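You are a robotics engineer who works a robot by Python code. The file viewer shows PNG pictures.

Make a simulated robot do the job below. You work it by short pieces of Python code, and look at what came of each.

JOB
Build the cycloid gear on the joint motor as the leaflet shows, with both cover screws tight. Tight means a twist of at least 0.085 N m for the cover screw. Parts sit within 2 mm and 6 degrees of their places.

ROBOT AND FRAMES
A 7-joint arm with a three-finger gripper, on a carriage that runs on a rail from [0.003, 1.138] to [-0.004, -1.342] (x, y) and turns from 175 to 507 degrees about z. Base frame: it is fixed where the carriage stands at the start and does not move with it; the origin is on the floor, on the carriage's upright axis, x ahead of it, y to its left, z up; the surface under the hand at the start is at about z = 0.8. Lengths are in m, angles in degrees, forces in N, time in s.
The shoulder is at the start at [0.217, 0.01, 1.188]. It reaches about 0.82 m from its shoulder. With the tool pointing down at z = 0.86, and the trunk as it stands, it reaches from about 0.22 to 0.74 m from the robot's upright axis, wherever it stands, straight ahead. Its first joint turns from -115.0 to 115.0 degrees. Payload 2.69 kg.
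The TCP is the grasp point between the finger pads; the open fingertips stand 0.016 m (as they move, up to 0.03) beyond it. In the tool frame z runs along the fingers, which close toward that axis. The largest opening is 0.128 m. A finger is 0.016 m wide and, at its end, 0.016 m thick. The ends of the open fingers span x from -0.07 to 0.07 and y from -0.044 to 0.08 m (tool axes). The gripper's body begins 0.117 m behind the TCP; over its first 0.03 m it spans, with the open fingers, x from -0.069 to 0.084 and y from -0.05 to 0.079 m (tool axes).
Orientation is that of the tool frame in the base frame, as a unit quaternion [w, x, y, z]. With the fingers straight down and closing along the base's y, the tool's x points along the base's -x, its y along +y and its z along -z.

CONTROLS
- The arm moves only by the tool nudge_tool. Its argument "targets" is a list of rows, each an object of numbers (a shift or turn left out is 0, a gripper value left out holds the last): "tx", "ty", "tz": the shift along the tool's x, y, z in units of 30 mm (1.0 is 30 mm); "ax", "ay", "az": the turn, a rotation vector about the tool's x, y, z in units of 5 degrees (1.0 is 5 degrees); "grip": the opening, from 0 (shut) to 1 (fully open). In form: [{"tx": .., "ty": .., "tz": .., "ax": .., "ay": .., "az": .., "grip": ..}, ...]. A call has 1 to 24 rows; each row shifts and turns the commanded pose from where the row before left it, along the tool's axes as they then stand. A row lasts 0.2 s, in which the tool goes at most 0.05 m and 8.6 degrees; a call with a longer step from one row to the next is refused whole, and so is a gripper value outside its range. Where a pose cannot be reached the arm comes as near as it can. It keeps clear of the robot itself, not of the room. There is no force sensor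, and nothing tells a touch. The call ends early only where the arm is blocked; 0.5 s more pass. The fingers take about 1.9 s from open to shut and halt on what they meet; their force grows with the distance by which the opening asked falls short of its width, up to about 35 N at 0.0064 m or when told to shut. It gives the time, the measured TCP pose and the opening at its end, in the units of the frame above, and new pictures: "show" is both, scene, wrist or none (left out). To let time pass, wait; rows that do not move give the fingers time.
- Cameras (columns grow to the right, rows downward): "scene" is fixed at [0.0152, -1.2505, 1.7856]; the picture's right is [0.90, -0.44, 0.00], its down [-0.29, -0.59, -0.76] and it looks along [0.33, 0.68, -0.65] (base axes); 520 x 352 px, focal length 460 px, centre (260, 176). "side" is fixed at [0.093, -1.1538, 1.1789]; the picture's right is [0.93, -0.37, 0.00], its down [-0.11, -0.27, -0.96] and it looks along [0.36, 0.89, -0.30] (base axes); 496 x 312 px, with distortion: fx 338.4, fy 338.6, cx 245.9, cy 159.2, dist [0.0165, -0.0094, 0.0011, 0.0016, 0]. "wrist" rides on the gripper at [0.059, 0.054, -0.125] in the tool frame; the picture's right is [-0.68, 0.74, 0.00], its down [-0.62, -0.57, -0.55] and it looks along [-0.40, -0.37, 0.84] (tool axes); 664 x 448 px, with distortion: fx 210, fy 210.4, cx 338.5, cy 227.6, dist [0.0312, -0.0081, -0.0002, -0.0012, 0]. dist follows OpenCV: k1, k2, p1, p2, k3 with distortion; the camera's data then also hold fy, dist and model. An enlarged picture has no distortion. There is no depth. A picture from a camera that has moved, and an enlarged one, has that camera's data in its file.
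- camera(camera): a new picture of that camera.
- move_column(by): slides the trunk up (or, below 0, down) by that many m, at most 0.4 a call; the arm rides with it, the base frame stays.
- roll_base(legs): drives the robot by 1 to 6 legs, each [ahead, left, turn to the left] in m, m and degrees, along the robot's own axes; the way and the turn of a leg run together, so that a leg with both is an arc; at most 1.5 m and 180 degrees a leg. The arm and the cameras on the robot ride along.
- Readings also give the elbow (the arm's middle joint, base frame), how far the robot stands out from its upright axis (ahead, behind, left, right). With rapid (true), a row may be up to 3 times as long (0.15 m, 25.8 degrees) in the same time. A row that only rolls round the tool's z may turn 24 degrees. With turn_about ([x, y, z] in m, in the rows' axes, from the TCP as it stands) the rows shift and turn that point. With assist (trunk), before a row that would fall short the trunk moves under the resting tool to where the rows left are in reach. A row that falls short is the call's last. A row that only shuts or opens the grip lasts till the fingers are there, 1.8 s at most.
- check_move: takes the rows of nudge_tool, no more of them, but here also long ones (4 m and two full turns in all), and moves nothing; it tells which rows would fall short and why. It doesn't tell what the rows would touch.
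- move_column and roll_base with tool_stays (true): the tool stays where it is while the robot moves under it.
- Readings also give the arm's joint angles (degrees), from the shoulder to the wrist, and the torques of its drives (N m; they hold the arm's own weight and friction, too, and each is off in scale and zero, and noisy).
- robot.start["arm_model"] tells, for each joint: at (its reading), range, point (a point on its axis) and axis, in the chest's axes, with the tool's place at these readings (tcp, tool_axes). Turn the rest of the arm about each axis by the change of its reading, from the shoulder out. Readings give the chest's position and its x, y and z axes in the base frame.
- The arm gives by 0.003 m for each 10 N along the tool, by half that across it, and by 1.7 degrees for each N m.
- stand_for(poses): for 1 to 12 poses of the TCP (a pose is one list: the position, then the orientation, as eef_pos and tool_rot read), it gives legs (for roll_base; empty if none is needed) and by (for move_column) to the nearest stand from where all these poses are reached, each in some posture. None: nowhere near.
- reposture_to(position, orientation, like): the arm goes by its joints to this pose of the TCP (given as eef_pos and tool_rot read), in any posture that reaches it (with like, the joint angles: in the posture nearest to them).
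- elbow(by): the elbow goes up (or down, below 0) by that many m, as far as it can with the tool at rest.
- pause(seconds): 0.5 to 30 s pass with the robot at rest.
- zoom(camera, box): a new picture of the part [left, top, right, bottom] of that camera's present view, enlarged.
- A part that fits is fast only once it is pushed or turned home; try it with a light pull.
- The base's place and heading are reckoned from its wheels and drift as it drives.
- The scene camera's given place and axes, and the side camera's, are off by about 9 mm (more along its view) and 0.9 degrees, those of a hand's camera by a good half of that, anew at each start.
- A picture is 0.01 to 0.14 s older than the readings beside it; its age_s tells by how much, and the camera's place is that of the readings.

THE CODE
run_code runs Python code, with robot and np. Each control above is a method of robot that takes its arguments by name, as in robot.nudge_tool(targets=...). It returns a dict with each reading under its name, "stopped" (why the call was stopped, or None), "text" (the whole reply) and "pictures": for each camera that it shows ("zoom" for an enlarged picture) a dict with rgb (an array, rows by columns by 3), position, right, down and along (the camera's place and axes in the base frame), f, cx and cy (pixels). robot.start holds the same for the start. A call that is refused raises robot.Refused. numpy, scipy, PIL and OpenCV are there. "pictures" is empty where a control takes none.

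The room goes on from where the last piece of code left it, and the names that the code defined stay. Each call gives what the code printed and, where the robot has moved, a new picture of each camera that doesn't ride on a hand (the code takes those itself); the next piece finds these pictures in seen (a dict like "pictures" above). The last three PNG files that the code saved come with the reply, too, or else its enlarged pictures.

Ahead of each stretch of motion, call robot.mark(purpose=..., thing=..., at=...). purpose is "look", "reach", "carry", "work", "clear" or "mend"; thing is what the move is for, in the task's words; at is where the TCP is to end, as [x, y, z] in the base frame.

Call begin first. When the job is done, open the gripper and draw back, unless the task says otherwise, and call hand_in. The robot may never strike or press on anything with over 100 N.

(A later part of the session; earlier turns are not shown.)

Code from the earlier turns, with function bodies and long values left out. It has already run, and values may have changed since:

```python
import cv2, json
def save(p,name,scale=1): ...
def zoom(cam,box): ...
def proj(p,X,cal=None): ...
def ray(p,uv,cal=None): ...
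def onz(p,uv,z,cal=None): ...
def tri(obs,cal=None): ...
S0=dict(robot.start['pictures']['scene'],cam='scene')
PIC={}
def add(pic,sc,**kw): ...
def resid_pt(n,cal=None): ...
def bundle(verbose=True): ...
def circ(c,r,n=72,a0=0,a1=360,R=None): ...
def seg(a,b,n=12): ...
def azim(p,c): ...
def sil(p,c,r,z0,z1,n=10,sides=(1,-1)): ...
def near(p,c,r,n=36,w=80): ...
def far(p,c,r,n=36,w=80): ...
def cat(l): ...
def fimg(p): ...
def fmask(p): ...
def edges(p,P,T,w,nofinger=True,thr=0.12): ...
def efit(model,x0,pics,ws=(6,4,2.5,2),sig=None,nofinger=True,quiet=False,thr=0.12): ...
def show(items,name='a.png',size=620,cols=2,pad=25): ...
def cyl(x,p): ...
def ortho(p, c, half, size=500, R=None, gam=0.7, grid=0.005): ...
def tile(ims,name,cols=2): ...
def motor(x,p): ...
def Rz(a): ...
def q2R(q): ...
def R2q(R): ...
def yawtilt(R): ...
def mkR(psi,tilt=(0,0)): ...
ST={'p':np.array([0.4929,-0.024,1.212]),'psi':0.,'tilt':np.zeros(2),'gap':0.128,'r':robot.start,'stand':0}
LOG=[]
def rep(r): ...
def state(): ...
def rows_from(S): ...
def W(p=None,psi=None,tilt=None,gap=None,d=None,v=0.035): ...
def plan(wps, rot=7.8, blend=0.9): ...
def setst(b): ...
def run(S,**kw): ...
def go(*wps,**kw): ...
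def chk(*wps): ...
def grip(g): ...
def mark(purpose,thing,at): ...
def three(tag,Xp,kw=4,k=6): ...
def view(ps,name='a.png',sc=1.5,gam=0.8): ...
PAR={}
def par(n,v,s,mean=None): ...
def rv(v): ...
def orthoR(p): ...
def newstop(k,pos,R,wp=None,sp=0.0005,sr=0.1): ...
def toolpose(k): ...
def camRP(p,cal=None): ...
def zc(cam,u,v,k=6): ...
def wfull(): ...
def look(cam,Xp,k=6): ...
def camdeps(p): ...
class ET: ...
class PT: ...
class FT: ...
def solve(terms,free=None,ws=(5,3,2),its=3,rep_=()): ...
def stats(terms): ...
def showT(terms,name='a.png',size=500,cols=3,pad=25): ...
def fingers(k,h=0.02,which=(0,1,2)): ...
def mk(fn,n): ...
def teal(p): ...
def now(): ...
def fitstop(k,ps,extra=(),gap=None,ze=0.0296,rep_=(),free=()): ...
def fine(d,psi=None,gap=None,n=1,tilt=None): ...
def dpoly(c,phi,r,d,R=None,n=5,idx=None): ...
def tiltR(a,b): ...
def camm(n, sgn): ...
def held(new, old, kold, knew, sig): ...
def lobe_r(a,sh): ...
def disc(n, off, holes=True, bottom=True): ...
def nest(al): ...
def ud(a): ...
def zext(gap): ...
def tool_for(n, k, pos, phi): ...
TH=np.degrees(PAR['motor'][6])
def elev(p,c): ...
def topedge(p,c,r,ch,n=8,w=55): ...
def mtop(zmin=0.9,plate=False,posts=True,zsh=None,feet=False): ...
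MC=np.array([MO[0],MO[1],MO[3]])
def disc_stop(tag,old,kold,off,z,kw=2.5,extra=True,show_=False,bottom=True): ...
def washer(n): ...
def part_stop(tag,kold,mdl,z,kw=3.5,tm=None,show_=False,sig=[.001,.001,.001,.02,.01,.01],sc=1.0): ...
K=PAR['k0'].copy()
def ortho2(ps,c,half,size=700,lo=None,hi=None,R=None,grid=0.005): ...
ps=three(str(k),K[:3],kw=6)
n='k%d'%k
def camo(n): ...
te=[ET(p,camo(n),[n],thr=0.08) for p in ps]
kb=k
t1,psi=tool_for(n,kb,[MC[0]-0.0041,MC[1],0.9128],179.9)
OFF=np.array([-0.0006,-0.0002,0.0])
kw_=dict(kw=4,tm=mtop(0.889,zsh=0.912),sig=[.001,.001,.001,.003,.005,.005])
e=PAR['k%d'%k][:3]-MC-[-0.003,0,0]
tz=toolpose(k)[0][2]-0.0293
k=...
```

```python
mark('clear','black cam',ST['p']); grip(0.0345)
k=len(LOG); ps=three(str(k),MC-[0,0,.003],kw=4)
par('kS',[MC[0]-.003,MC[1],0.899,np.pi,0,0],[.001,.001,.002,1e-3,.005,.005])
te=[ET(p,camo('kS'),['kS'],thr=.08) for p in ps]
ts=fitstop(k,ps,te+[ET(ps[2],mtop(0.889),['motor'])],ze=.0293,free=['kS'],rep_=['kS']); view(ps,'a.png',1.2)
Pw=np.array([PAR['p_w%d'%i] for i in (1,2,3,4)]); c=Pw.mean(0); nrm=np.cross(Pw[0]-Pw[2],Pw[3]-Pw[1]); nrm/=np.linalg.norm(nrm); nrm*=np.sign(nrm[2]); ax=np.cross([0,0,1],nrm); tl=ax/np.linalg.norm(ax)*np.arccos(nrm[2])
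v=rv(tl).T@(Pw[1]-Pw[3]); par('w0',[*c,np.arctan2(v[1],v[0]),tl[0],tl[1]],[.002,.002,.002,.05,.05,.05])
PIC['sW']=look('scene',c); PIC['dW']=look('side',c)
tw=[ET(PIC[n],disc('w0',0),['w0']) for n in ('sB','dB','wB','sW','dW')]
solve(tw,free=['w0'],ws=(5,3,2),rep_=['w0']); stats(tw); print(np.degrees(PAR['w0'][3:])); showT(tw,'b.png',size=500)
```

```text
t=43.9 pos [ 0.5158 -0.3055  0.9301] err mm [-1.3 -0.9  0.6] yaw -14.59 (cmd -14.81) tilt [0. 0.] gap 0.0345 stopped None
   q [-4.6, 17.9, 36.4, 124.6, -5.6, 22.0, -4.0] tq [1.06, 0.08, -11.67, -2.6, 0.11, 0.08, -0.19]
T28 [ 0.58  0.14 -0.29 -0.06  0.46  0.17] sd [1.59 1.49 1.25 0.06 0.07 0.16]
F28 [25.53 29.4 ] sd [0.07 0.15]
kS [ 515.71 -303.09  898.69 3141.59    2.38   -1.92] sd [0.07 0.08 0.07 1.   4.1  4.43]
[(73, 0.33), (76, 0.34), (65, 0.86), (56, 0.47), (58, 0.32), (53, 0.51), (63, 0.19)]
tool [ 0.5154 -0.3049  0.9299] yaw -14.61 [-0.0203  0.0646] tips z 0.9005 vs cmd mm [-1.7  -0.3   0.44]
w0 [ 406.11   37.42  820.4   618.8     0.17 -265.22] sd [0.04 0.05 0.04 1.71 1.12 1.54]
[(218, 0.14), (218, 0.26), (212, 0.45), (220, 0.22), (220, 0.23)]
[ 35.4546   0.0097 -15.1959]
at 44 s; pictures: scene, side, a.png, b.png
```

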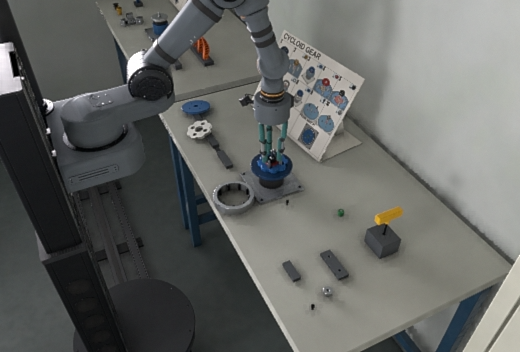

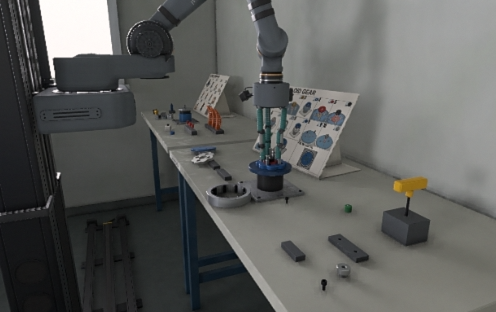

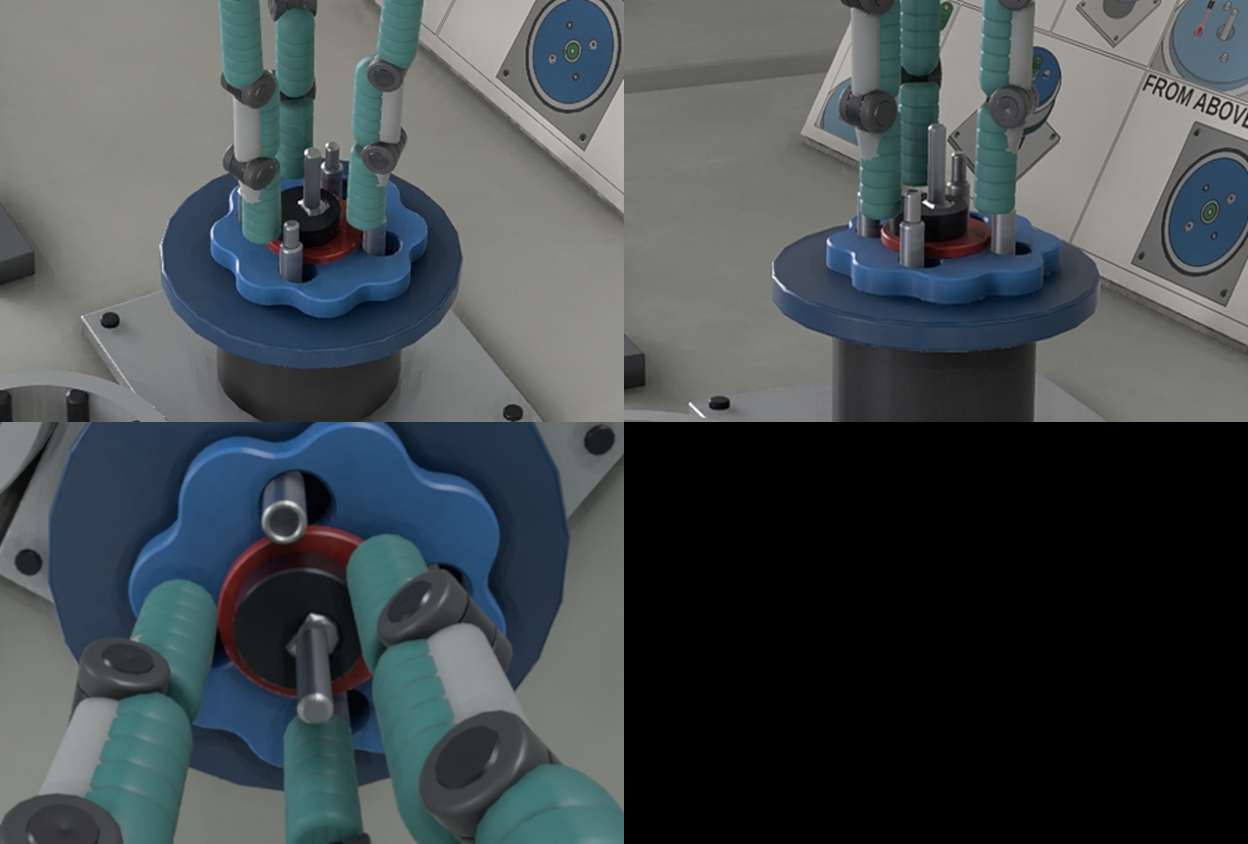

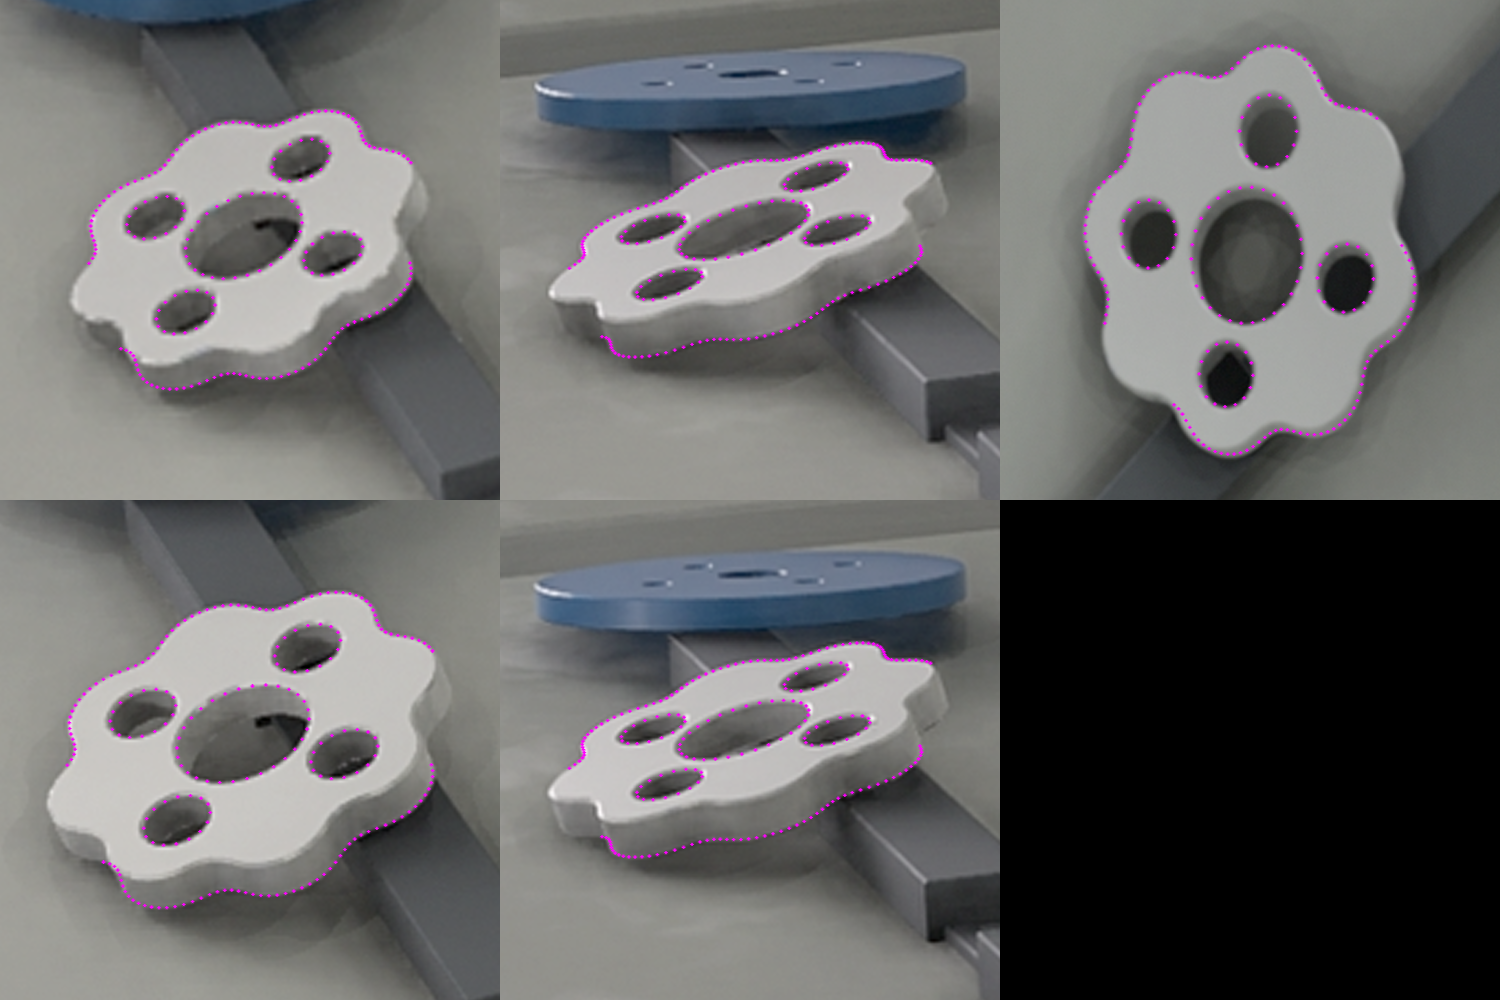

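```python
W0_=PAR['w0'].copy(); Rw=tiltR(W0_[4],W0_[5]); nw=Rw[:,2]; val=np.degrees(W0_[3])+22.5+180
tl=np.degrees(W0_[4:6]); psi=val-210
tgt=W0_[:3]+Rw@(-0.00288*ud(val))+nw*(0.0262-0.008); print(tgt,psi,tl)
OFF=np.array([-0.0006,-0.0006,0.0])
wps=[W(d=[0,0,0.035],v=0.025),W([0.505,-0.26,0.98],psi=-7,gap=0.098),W(tgt-OFF+nw*0.10+[0.015,-0.03,0],psi=psi-3,tilt=tl*0.85),W(tgt-OFF+nw*0.04,psi=psi,tilt=tl,v=0.03),W(tgt-OFF+nw*0.002,v=0.016)]
chk(*wps)
```

```text
[0.4028 0.0399 0.8384] 27.954596496845426 [  0.0097 -15.1959]
17 rows; every row is in reach
at 44 s; pictures: scene, side
```

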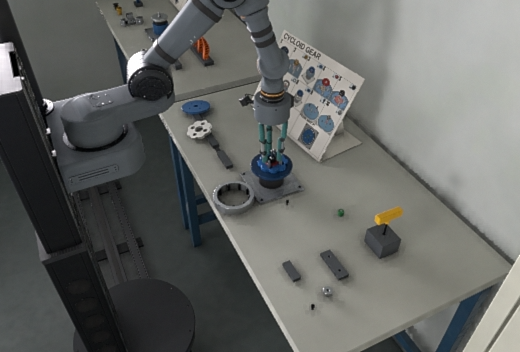

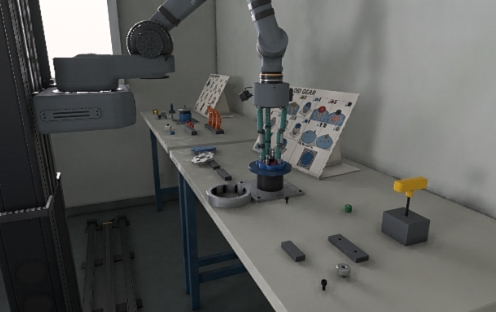

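```python
mark('reach','white cycloid disc',tgt)
go(*wps)
k=len(LOG); ps=three(str(k),W0_[:3],kw=2.5)
tw2=tw[3:]+[ET(ps[2],disc('w0',0),['w0'])]
ts=fitstop(k,ps,tw2,ze=zext(0.098),free=['w0'],rep_=['w0']); print(np.degrees(PAR['w0'][3:]))
W0_=PAR['w0'].copy(); tgt=W0_[:3]+Rw@(-0.00288*ud(val))+nw*(0.0262-0.008); print('to go',(tgt-toolpose(k)[0])*1000)
view(ps+[wfull()],'a.png',1.3)
```

```text
t=47.8 pos [0.403  0.0393 0.8395] err mm [ 0.1 -1.2 -0.8] yaw 27.90 (cmd 27.95) tilt [  0.06 -15.03] gap 0.0983 stopped None
   q [-113.3, 90.2, 59.4, 104.8, -74.3, 7.0, 65.4] tq [0.13, 0.01, -14.96, -3.37, 0.0, -0.01, -0.2]
T29 [ 0.33 -0.57  0.23 -0.41  0.17 -0.78] sd [1.49 1.5  1.34 0.09 0.18 0.13]
F29 [57.19 23.51] sd [0.07 0.16]
w0 [ 405.86   37.37  820.38  619.35   -0.44 -265.49] sd [0.07 0.17 0.09 1.83 1.42 1.79]
[(72, 0.45), (75, 0.33), (86, 0.41), (220, 0.23), (220, 0.22), (209, 0.25)]
tool [0.4018 0.04   0.8383] yaw 27.91 [  0.0833 -15.0921] tips z 0.8148 vs cmd mm [-1.08 -0.44 -2.02]
[ 35.4861  -0.0249 -15.2114]
to go [ 0.753  -0.2148  0.0698]
at 48 s; pictures: scene, side, a.png
```

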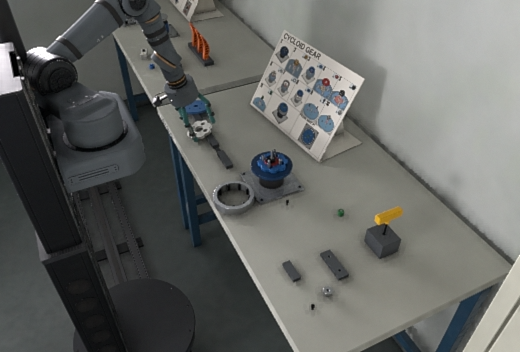

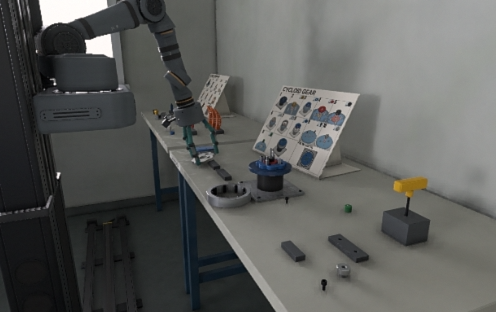

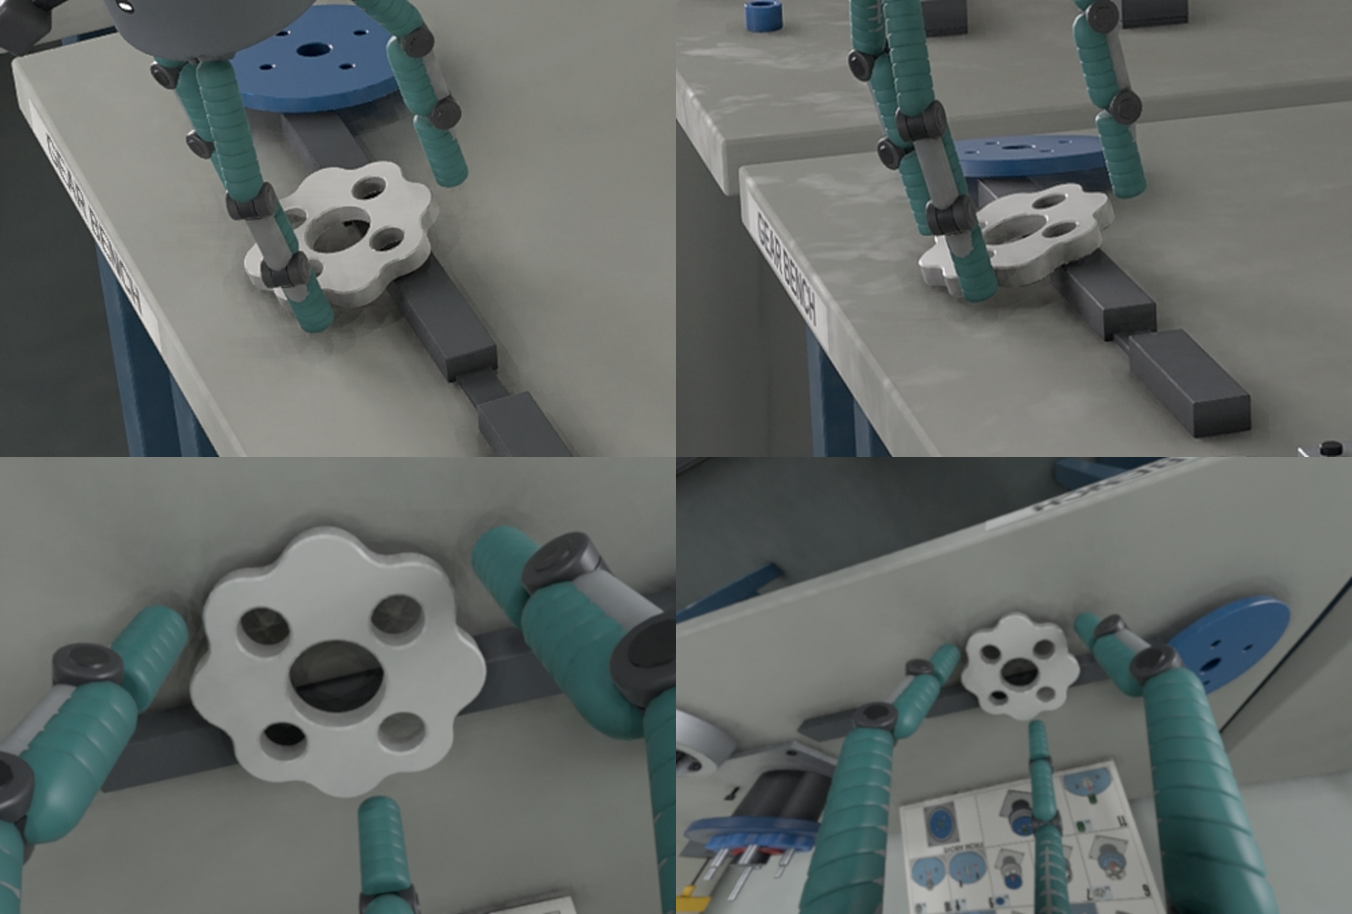

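```python
PIC['wCov29']=look('wrist',PAR['p_cc'],3)
grip(0.080)
k=len(LOG); ps=three(str(k),W0_[:3],kw=2.5); n='w%d'%k; kb=k
par(n,W0_,[.002,.002,.001,.03,.02,.02])
te=[ET(p,disc(n,0),[n]) for p in ps]
ts=fitstop(k,ps,te,ze=zext(0.085),free=[n],rep_=[n]); print(np.degrees(PAR[n][3:]), toolpose(k)[1].T@(PAR[n][:3]-toolpose(k)[0])*1000)
showT(te,size=450)
def tool_for3(n,k,pos,phi):
    x=PAR[n]; tp,tR=toolpose(k); Rp=tiltR(x[4],x[5])@Rz(np.degrees(x[3])); D=Rz(phi)@Rp.T
    y,t=yawtilt(D@tR); y0,t0=yawtilt(tR); y=ST['psi']+((y-y0+180)%360-180)
    return np.asarray(pos)-D@(x[:3]-tp),y,t
t1,psi,tl=tool_for3(n,kb,[MC[0]-0.001,MC[1],0.926],TH); print(t1,psi,tl)
```

```text
t=48.5 pos [0.4029 0.0394 0.8397] err mm [ 0.  -1.1 -0.6] yaw 27.90 (cmd 27.95) tilt [  0.09 -15.14] gap 0.0852 stopped None
   q [-113.4, 90.3, 59.4, 104.8, -74.2, 7.0, 65.3] tq [0.47, -0.19, -15.18, -3.14, 0.06, 0.18, -0.22]
T30 [ 0.78 -0.65  0.05 -0.3  -0.19 -0.82] sd [1.53 1.54 1.4  0.1  0.2  0.14]
F30 [50.31 26.21] sd [0.07 0.18]
w30 [ 404.94   37.32  820.2   619.2    -0.19 -260.67] sd [0.08 0.19 0.11 1.95 1.57 2.09]
[(72, 0.37), (72, 0.34), (76, 0.44), (178, 0.23), (172, 0.24), (200, 0.26)]
tool [0.4018 0.0397 0.8385] yaw 27.91 [  0.1346 -15.1607] tips z 0.8122 vs cmd mm [-1.11 -0.75 -1.84]
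[ 35.4775  -0.011  -14.9354] [ 2.6645 -1.3485 18.4392]
[ 0.5189 -0.3006  0.9445] 37.31178829264971 [ 0.1786 -0.1989]
at 49 s; pictures: scene, side, a.png
```

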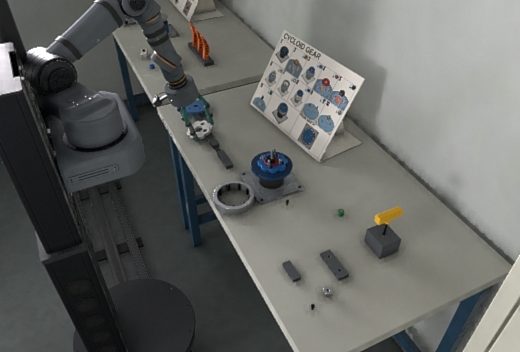

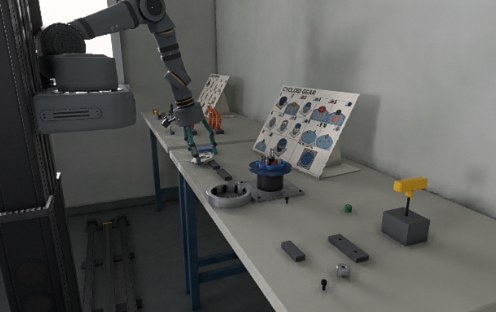

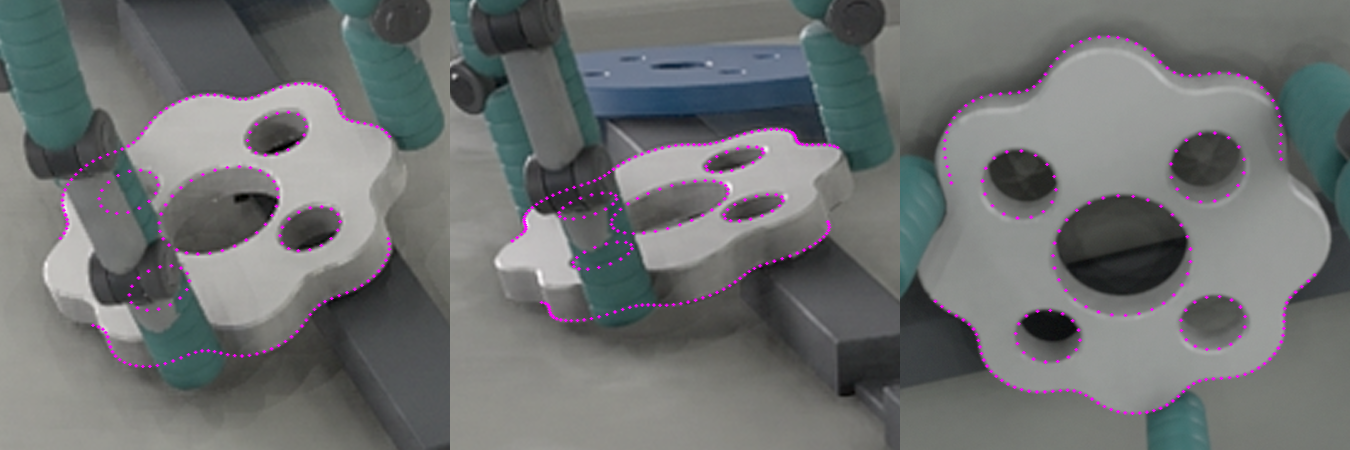

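```python
wps=[W(d=nw*0.04,v=0.022),W([0.42,-0.03,0.95],psi=30,tilt=(0,-9)),W([0.505,-0.25,0.99],psi=psi,tilt=(0,0)),W(t1-OFF+[0,0,0.03],v=0.028),W(t1-OFF,v=0.014)]
chk(*wps); mark('carry','white cycloid disc',t1+[-.002,0,-.027])
go(*wps)
k=disc_stop('w',n,kb,0,0.915,show_=True,extra=False)
```

```text
17 rows; every row is in reach
t=52.5 pos [ 0.5197 -0.3018  0.9431] err mm [ 0.2 -1.8 -1.4] yaw 37.20 (cmd 37.31) tilt [0. 0.] gap 0.0852 stopped None
   q [14.3, -11.1, 34.0, 124.4, -6.2, 24.9, -46.6] tq [0.9, -0.24, -12.12, -2.85, 0.07, 0.16, -0.22]
T31 [ 0.6  -0.52 -0.31 -0.06 -0.8  -0.67] sd [1.47 1.52 1.24 0.09 0.13 0.13]
F31 [50.24 26.25] sd [0.07 0.18]
[(79, 0.56), (74, 0.42), (75, 0.68), (169, 0.23), (168, 0.41), (200, 0.32)]
tool [ 0.5192 -0.3027  0.9424] yaw 37.23 [-0.0044 -0.0674] tips z 0.9161 vs cmd mm [-0.31 -2.65 -2.07]
w31 [44.7851 -0.1678  0.2337] rel motor [-0.7875 -2.271  25.1485] top z 0.9241 below tcp 18.3
at 53 s; pictures: scene, side, a.png, b.png
```

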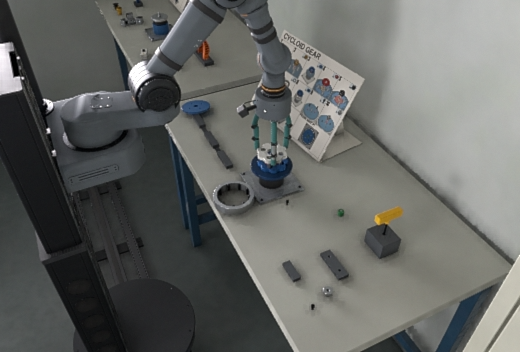

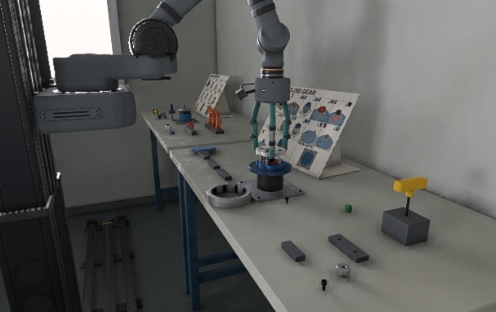

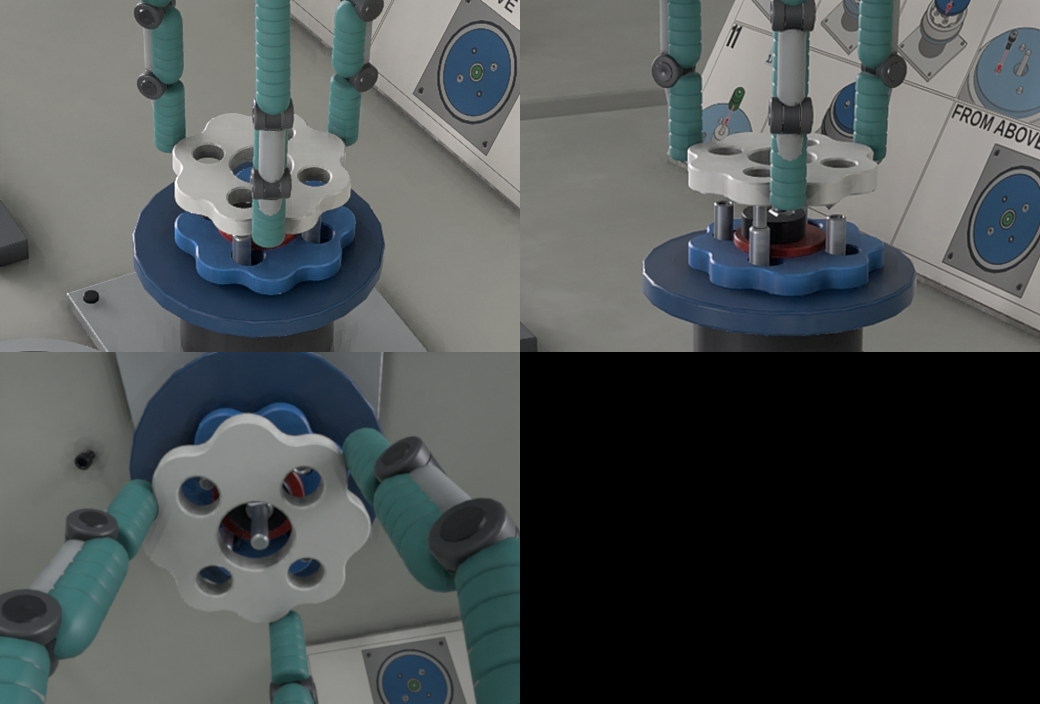

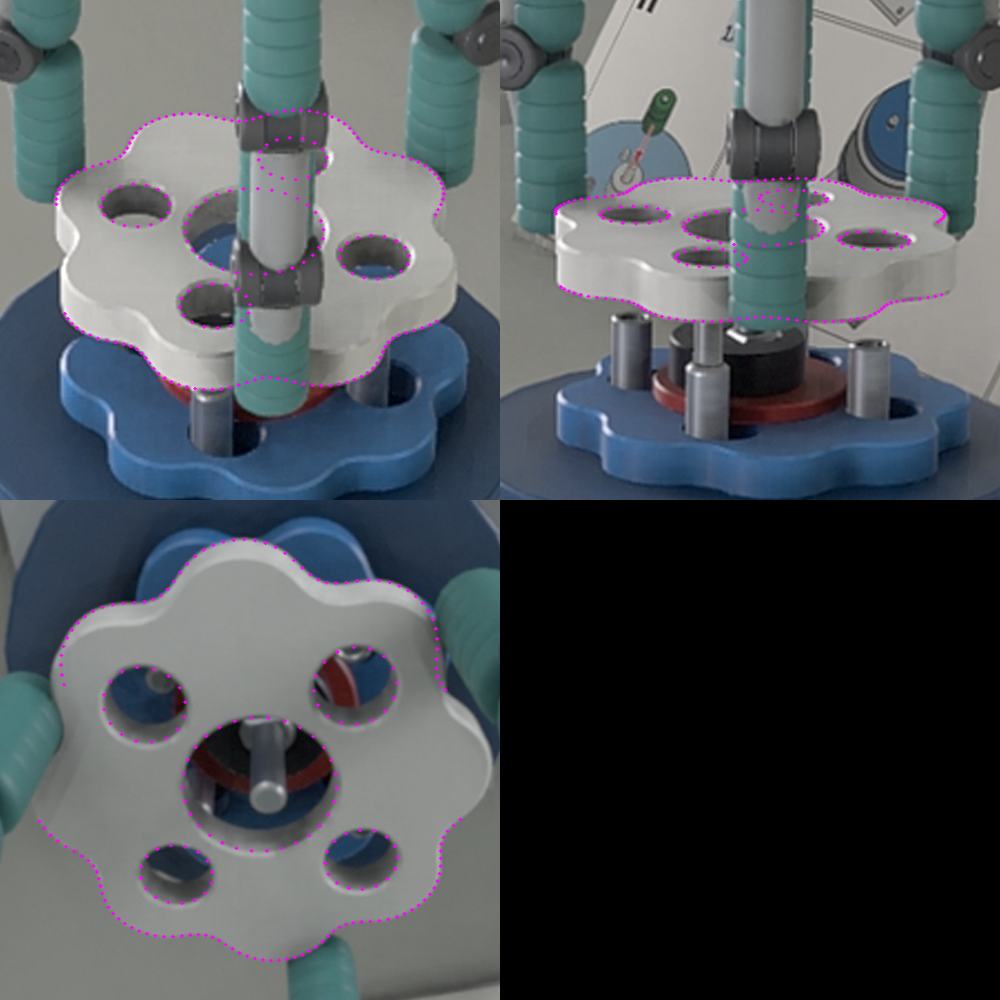

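```python
go(W(d=[-0.0012,0.002,-0.005],v=0.005),W(d=[-0.0008,0.0002,-0.0078],v=0.005))
k=disc_stop('w','w%d'%k,k,0,0.905,show_=True)
```

```text
t=53.6 pos [ 0.5171 -0.2986  0.9302] err mm [-0.4 -0.8 -1.5] yaw 37.30 (cmd 37.31) tilt [0. 0.] gap 0.0852 stopped None
   q [14.0, -11.2, 36.2, 125.4, -5.3, 21.3, -45.3] tq [0.79, -0.15, -12.32, -2.71, 0.19, 0.07, -0.23]
T32 [ 1.   -0.2   0.81  0.16 -0.1  -0.39] sd [1.43 1.51 1.19 0.07 0.06 0.12]
F32 [50.3  26.45] sd [0.07 0.18]
[(78, 0.57), (78, 0.77), (71, 0.68), (173, 0.27), (155, 0.34), (199, 0.4), (83, 0.67)]
tool [ 0.5165 -0.299   0.9292] yaw 37.32 [ 0.0189 -0.0183] tips z 0.9027 vs cmd mm [-1.   -1.14 -2.48]
w32 [44.8706 -0.142   0.1942] rel motor [-3.5129  1.4462 11.9489] top z 0.9109 below tcp 18.3
at 54 s; pictures: scene, side, a.png, b.png
```

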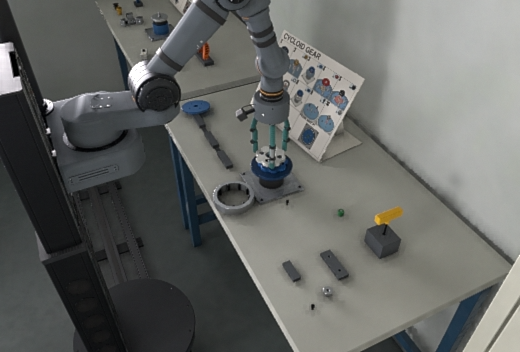

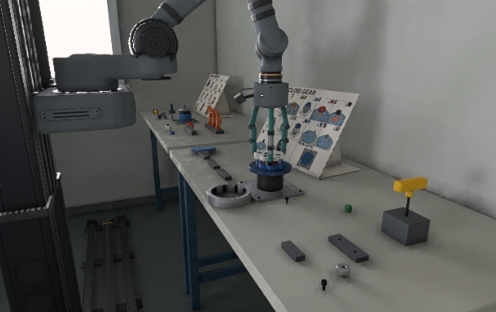

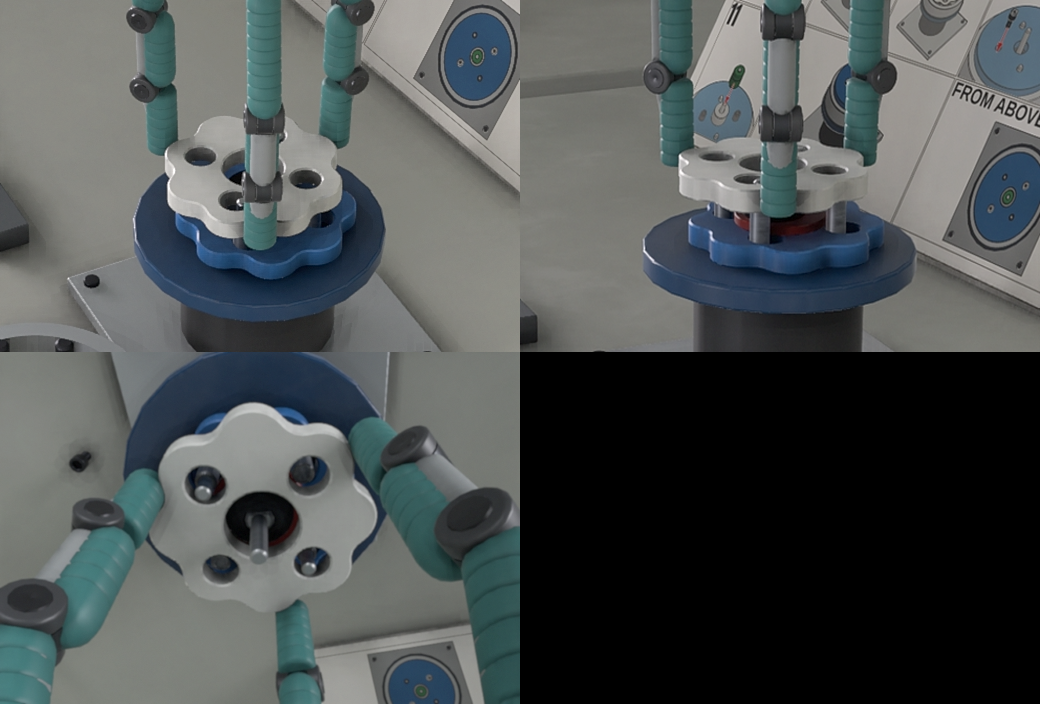

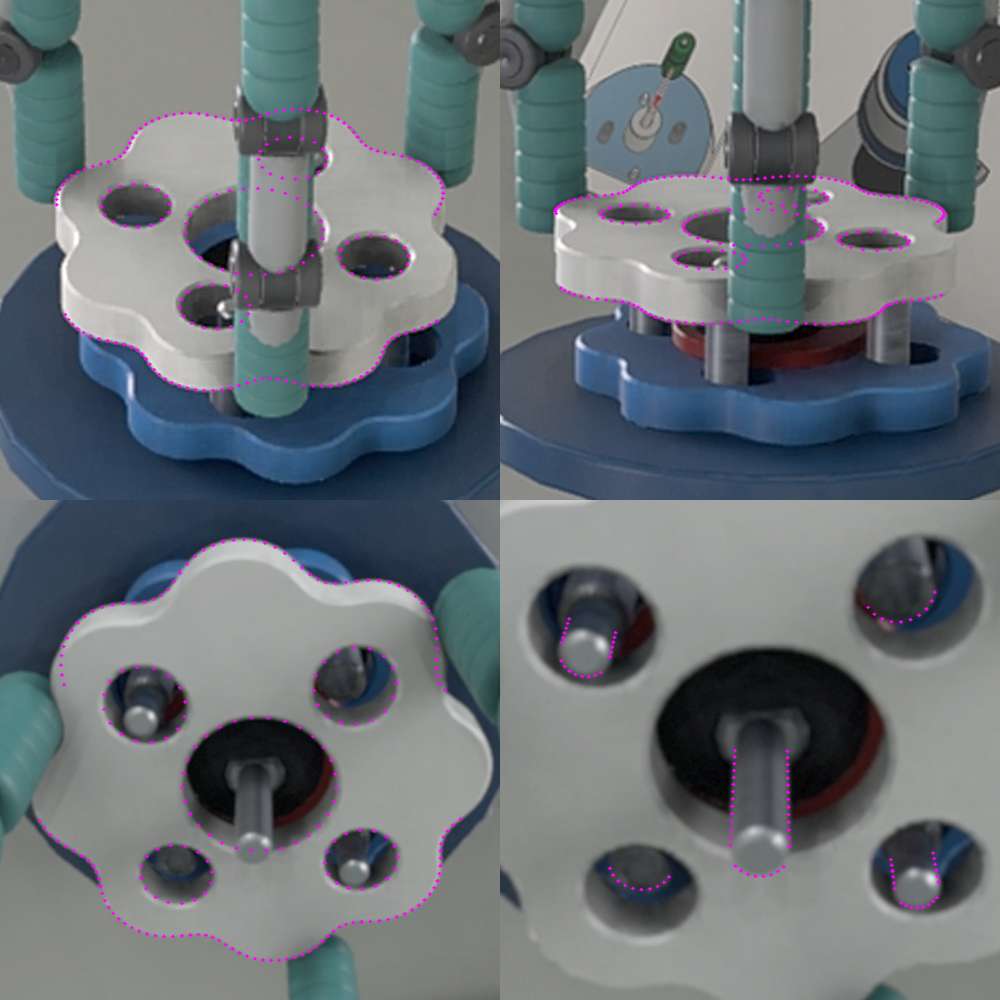

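```python
fine([0.0006,-0.0014,-0.0004])
k=disc_stop('w','w%d'%k,k,0,0.905)
e=PAR['w%d'%k][:3]-MC-[-0.003,0.0001,0]
if np.hypot(*e[:2])<0.0008:
    go(W(d=[-e[0],-e[1],-0.0015],v=0.003),W(d=[0,0,-0.004],v=0.003))
    k=disc_stop('w','w%d'%k,k,0,0.9)
```

```text
t=54.2 pos [ 0.5173 -0.3005  0.9293] err mm [-0.8 -1.3 -2. ] yaw 37.20 (cmd 37.31) tilt [0. 0.] gap 0.0852 stopped None
   q [14.1, -11.1, 36.3, 125.2, -5.3, 21.5, -45.6] tq [1.03, -0.1, -11.96, -2.92, 0.11, 0.08, -0.19]
T33 [ 0.64 -0.27  1.28 -0.29 -0.27 -0.54] sd [1.42 1.5  1.18 0.07 0.06 0.11]
F33 [50.25 26.57] sd [0.07 0.18]
[(78, 0.53), (79, 0.82), (73, 0.6), (176, 0.21), (159, 0.33), (199, 0.32), (87, 0.67)]
tool [ 0.517  -0.3003  0.9292] yaw 37.29 [ 0.044 -0.061] tips z 0.9027 vs cmd mm [-1.17 -1.12 -2.03]
w33 [44.8172 -0.1672  0.1496] rel motor [-3.0602  0.109  11.8747] top z 0.9108 below tcp 18.4
t=55.1 pos [ 0.5176 -0.3019  0.9234] err mm [-0.6 -2.7 -2.4] yaw 37.20 (cmd 37.31) tilt [0. 0.] gap 0.0852 stopped None
   q [14.1, -11.1, 37.4, 125.2, -5.0, 20.1, -45.1] tq [0.74, -0.09, -12.37, -2.44, 0.08, 0.06, -0.21]
T34 [ 1.07  0.25 -0.14 -0.5   0.1  -0.81] sd [1.42 1.48 1.2  0.07 0.05 0.11]
F34 [50.27 26.49] sd [0.07 0.18]
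[(78, 0.51), (78, 0.83), (73, 0.7), (172, 0.26), (164, 0.32), (199, 0.41), (89, 0.68)]
tool [ 0.5167 -0.3003  0.9229] yaw 37.22 [0.0533 0.0311] tips z 0.8964 vs cmd mm [-1.53 -1.06 -2.89]
w34 [44.7076 -0.1795  0.1105] rel motor [-3.4072  0.1141  5.481 ] top z 0.9044 below tcp 18.4
at 55 s; pictures: scene, side, a.png
```

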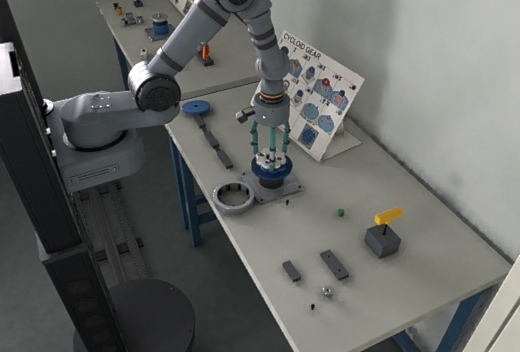

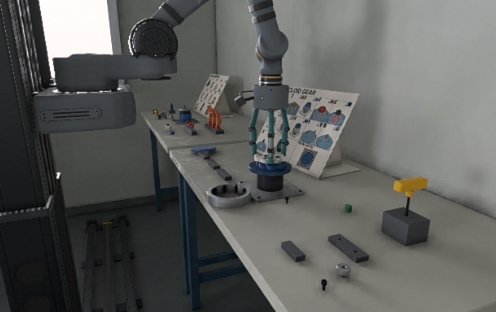

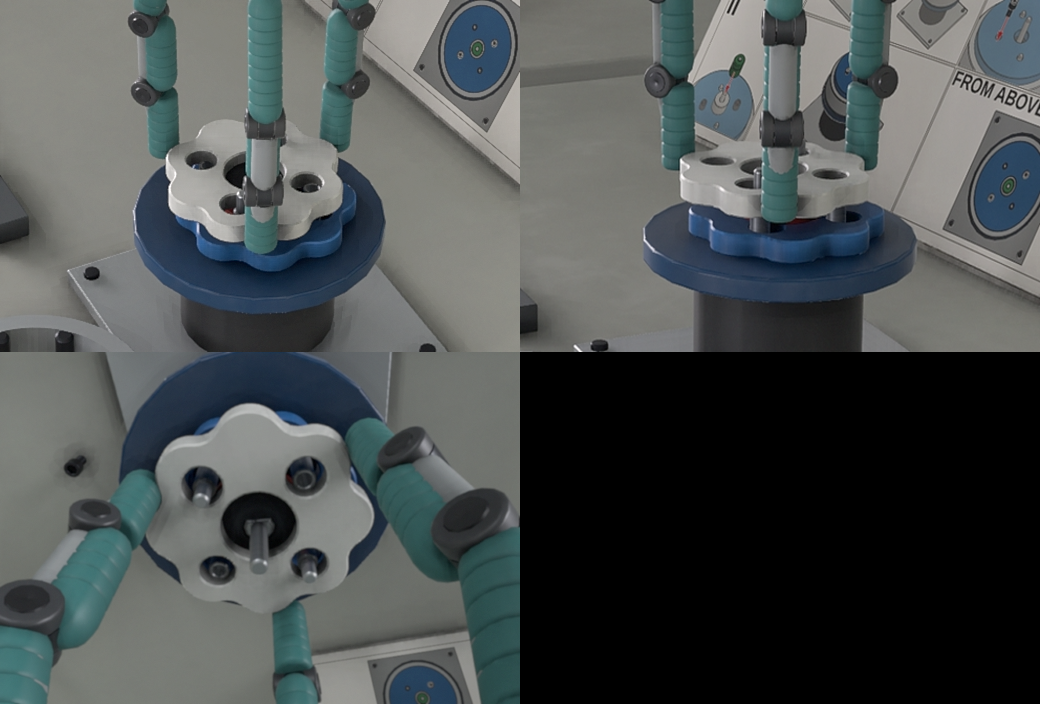

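```python
go(W(d=[0.0003,0,-0.0054],v=0.004))
k=disc_stop('w','w%d'%k,k,0,0.9)
if PAR['w%d'%k][2]<0.9005:
    mark('clear','white cycloid disc',ST['p']); grip(0.092); k=disc_stop('w','w%d'%k,k,0,0.9)
rc=onz(S0,(233,195.5),0.824); PIC['sRi']=look('scene',rc); PIC['dRi']=look('side',rc,5); PIC['wRi']=look('wrist',rc,1.8)
tile([ortho(PIC['sRi'],rc,0.075,700,grid=.01),ortho(PIC['w1R'],rc,0.075,700,grid=.01),ortho(PIC['wRi'],rc,0.075,700,grid=.01),cv2.resize(PIC['dRi']['rgb'],None,fx=2,fy=2,interpolation=cv2.INTER_CUBIC)[:,150:850][np.clip(np.arange(700),0,623)]],'b.png'); print(rc)
```

```text
t=56.1 pos [ 0.5183 -0.2983  0.9189] err mm [-0.2  0.9 -1.5] yaw 37.20 (cmd 37.31) tilt [ 0.04 -0.11] gap 0.0852 stopped None
   q [14.0, -11.1, 38.3, 125.0, -4.8, 19.2, -44.8] tq [1.06, -0.33, -11.88, -2.73, 0.18, 0.03, -0.27]
T35 [ 0.61  0.75  0.13  0.27 -1.36 -0.46] sd [1.4  1.43 1.17 0.06 0.05 0.11]
F35 [50.24 26.35] sd [0.08 0.18]
[(78, 0.55), (77, 0.7), (75, 0.92), (168, 0.27), (167, 0.27), (196, 0.4), (88, 0.51)]
tool [ 0.5178 -0.3     0.9185] yaw 37.24 [ 0.0051 -0.0497] tips z 0.8921 vs cmd mm [-0.69 -0.8  -1.9 ]
w35 [44.7047 -0.1985  0.0944] rel motor [-2.2743  0.3641  1.2302] top z 0.9002 below tcp 18.3
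t=56.7 pos [ 0.5184 -0.2983  0.9188] err mm [-0.1  0.9 -1.6] yaw 37.20 (cmd 37.31) tilt [0. 0.] gap 0.092 stopped None
   q [14.0, -11.1, 38.4, 125.0, -4.7, 19.2, -44.9] tq [0.71, -0.11, -11.97, -2.69, 0.09, 0.14, -0.23]
T36 [ 0.87  0.99  0.22  0.3  -1.36 -0.72] sd [1.4  1.4  1.15 0.06 0.05 0.11]
F36 [54.28 24.84] sd [0.07 0.16]
[(90, 0.49), (84, 0.85), (75, 0.58), (166, 0.32), (168, 0.26), (205, 0.42), (87, 0.53)]
tool [ 0.518  -0.3001  0.9181] yaw 37.25 [0.0083 0.0335] tips z 0.8932 vs cmd mm [-0.49 -0.83 -2.29]
w36 [44.534   0.057  -0.1073] rel motor [-2.4656  0.2519 -0.2156] top z 0.8988 below tcp 19.3
[ 0.3778 -0.3283  0.824 ]
at 57 s; pictures: scene, side, a.png, b.png
```

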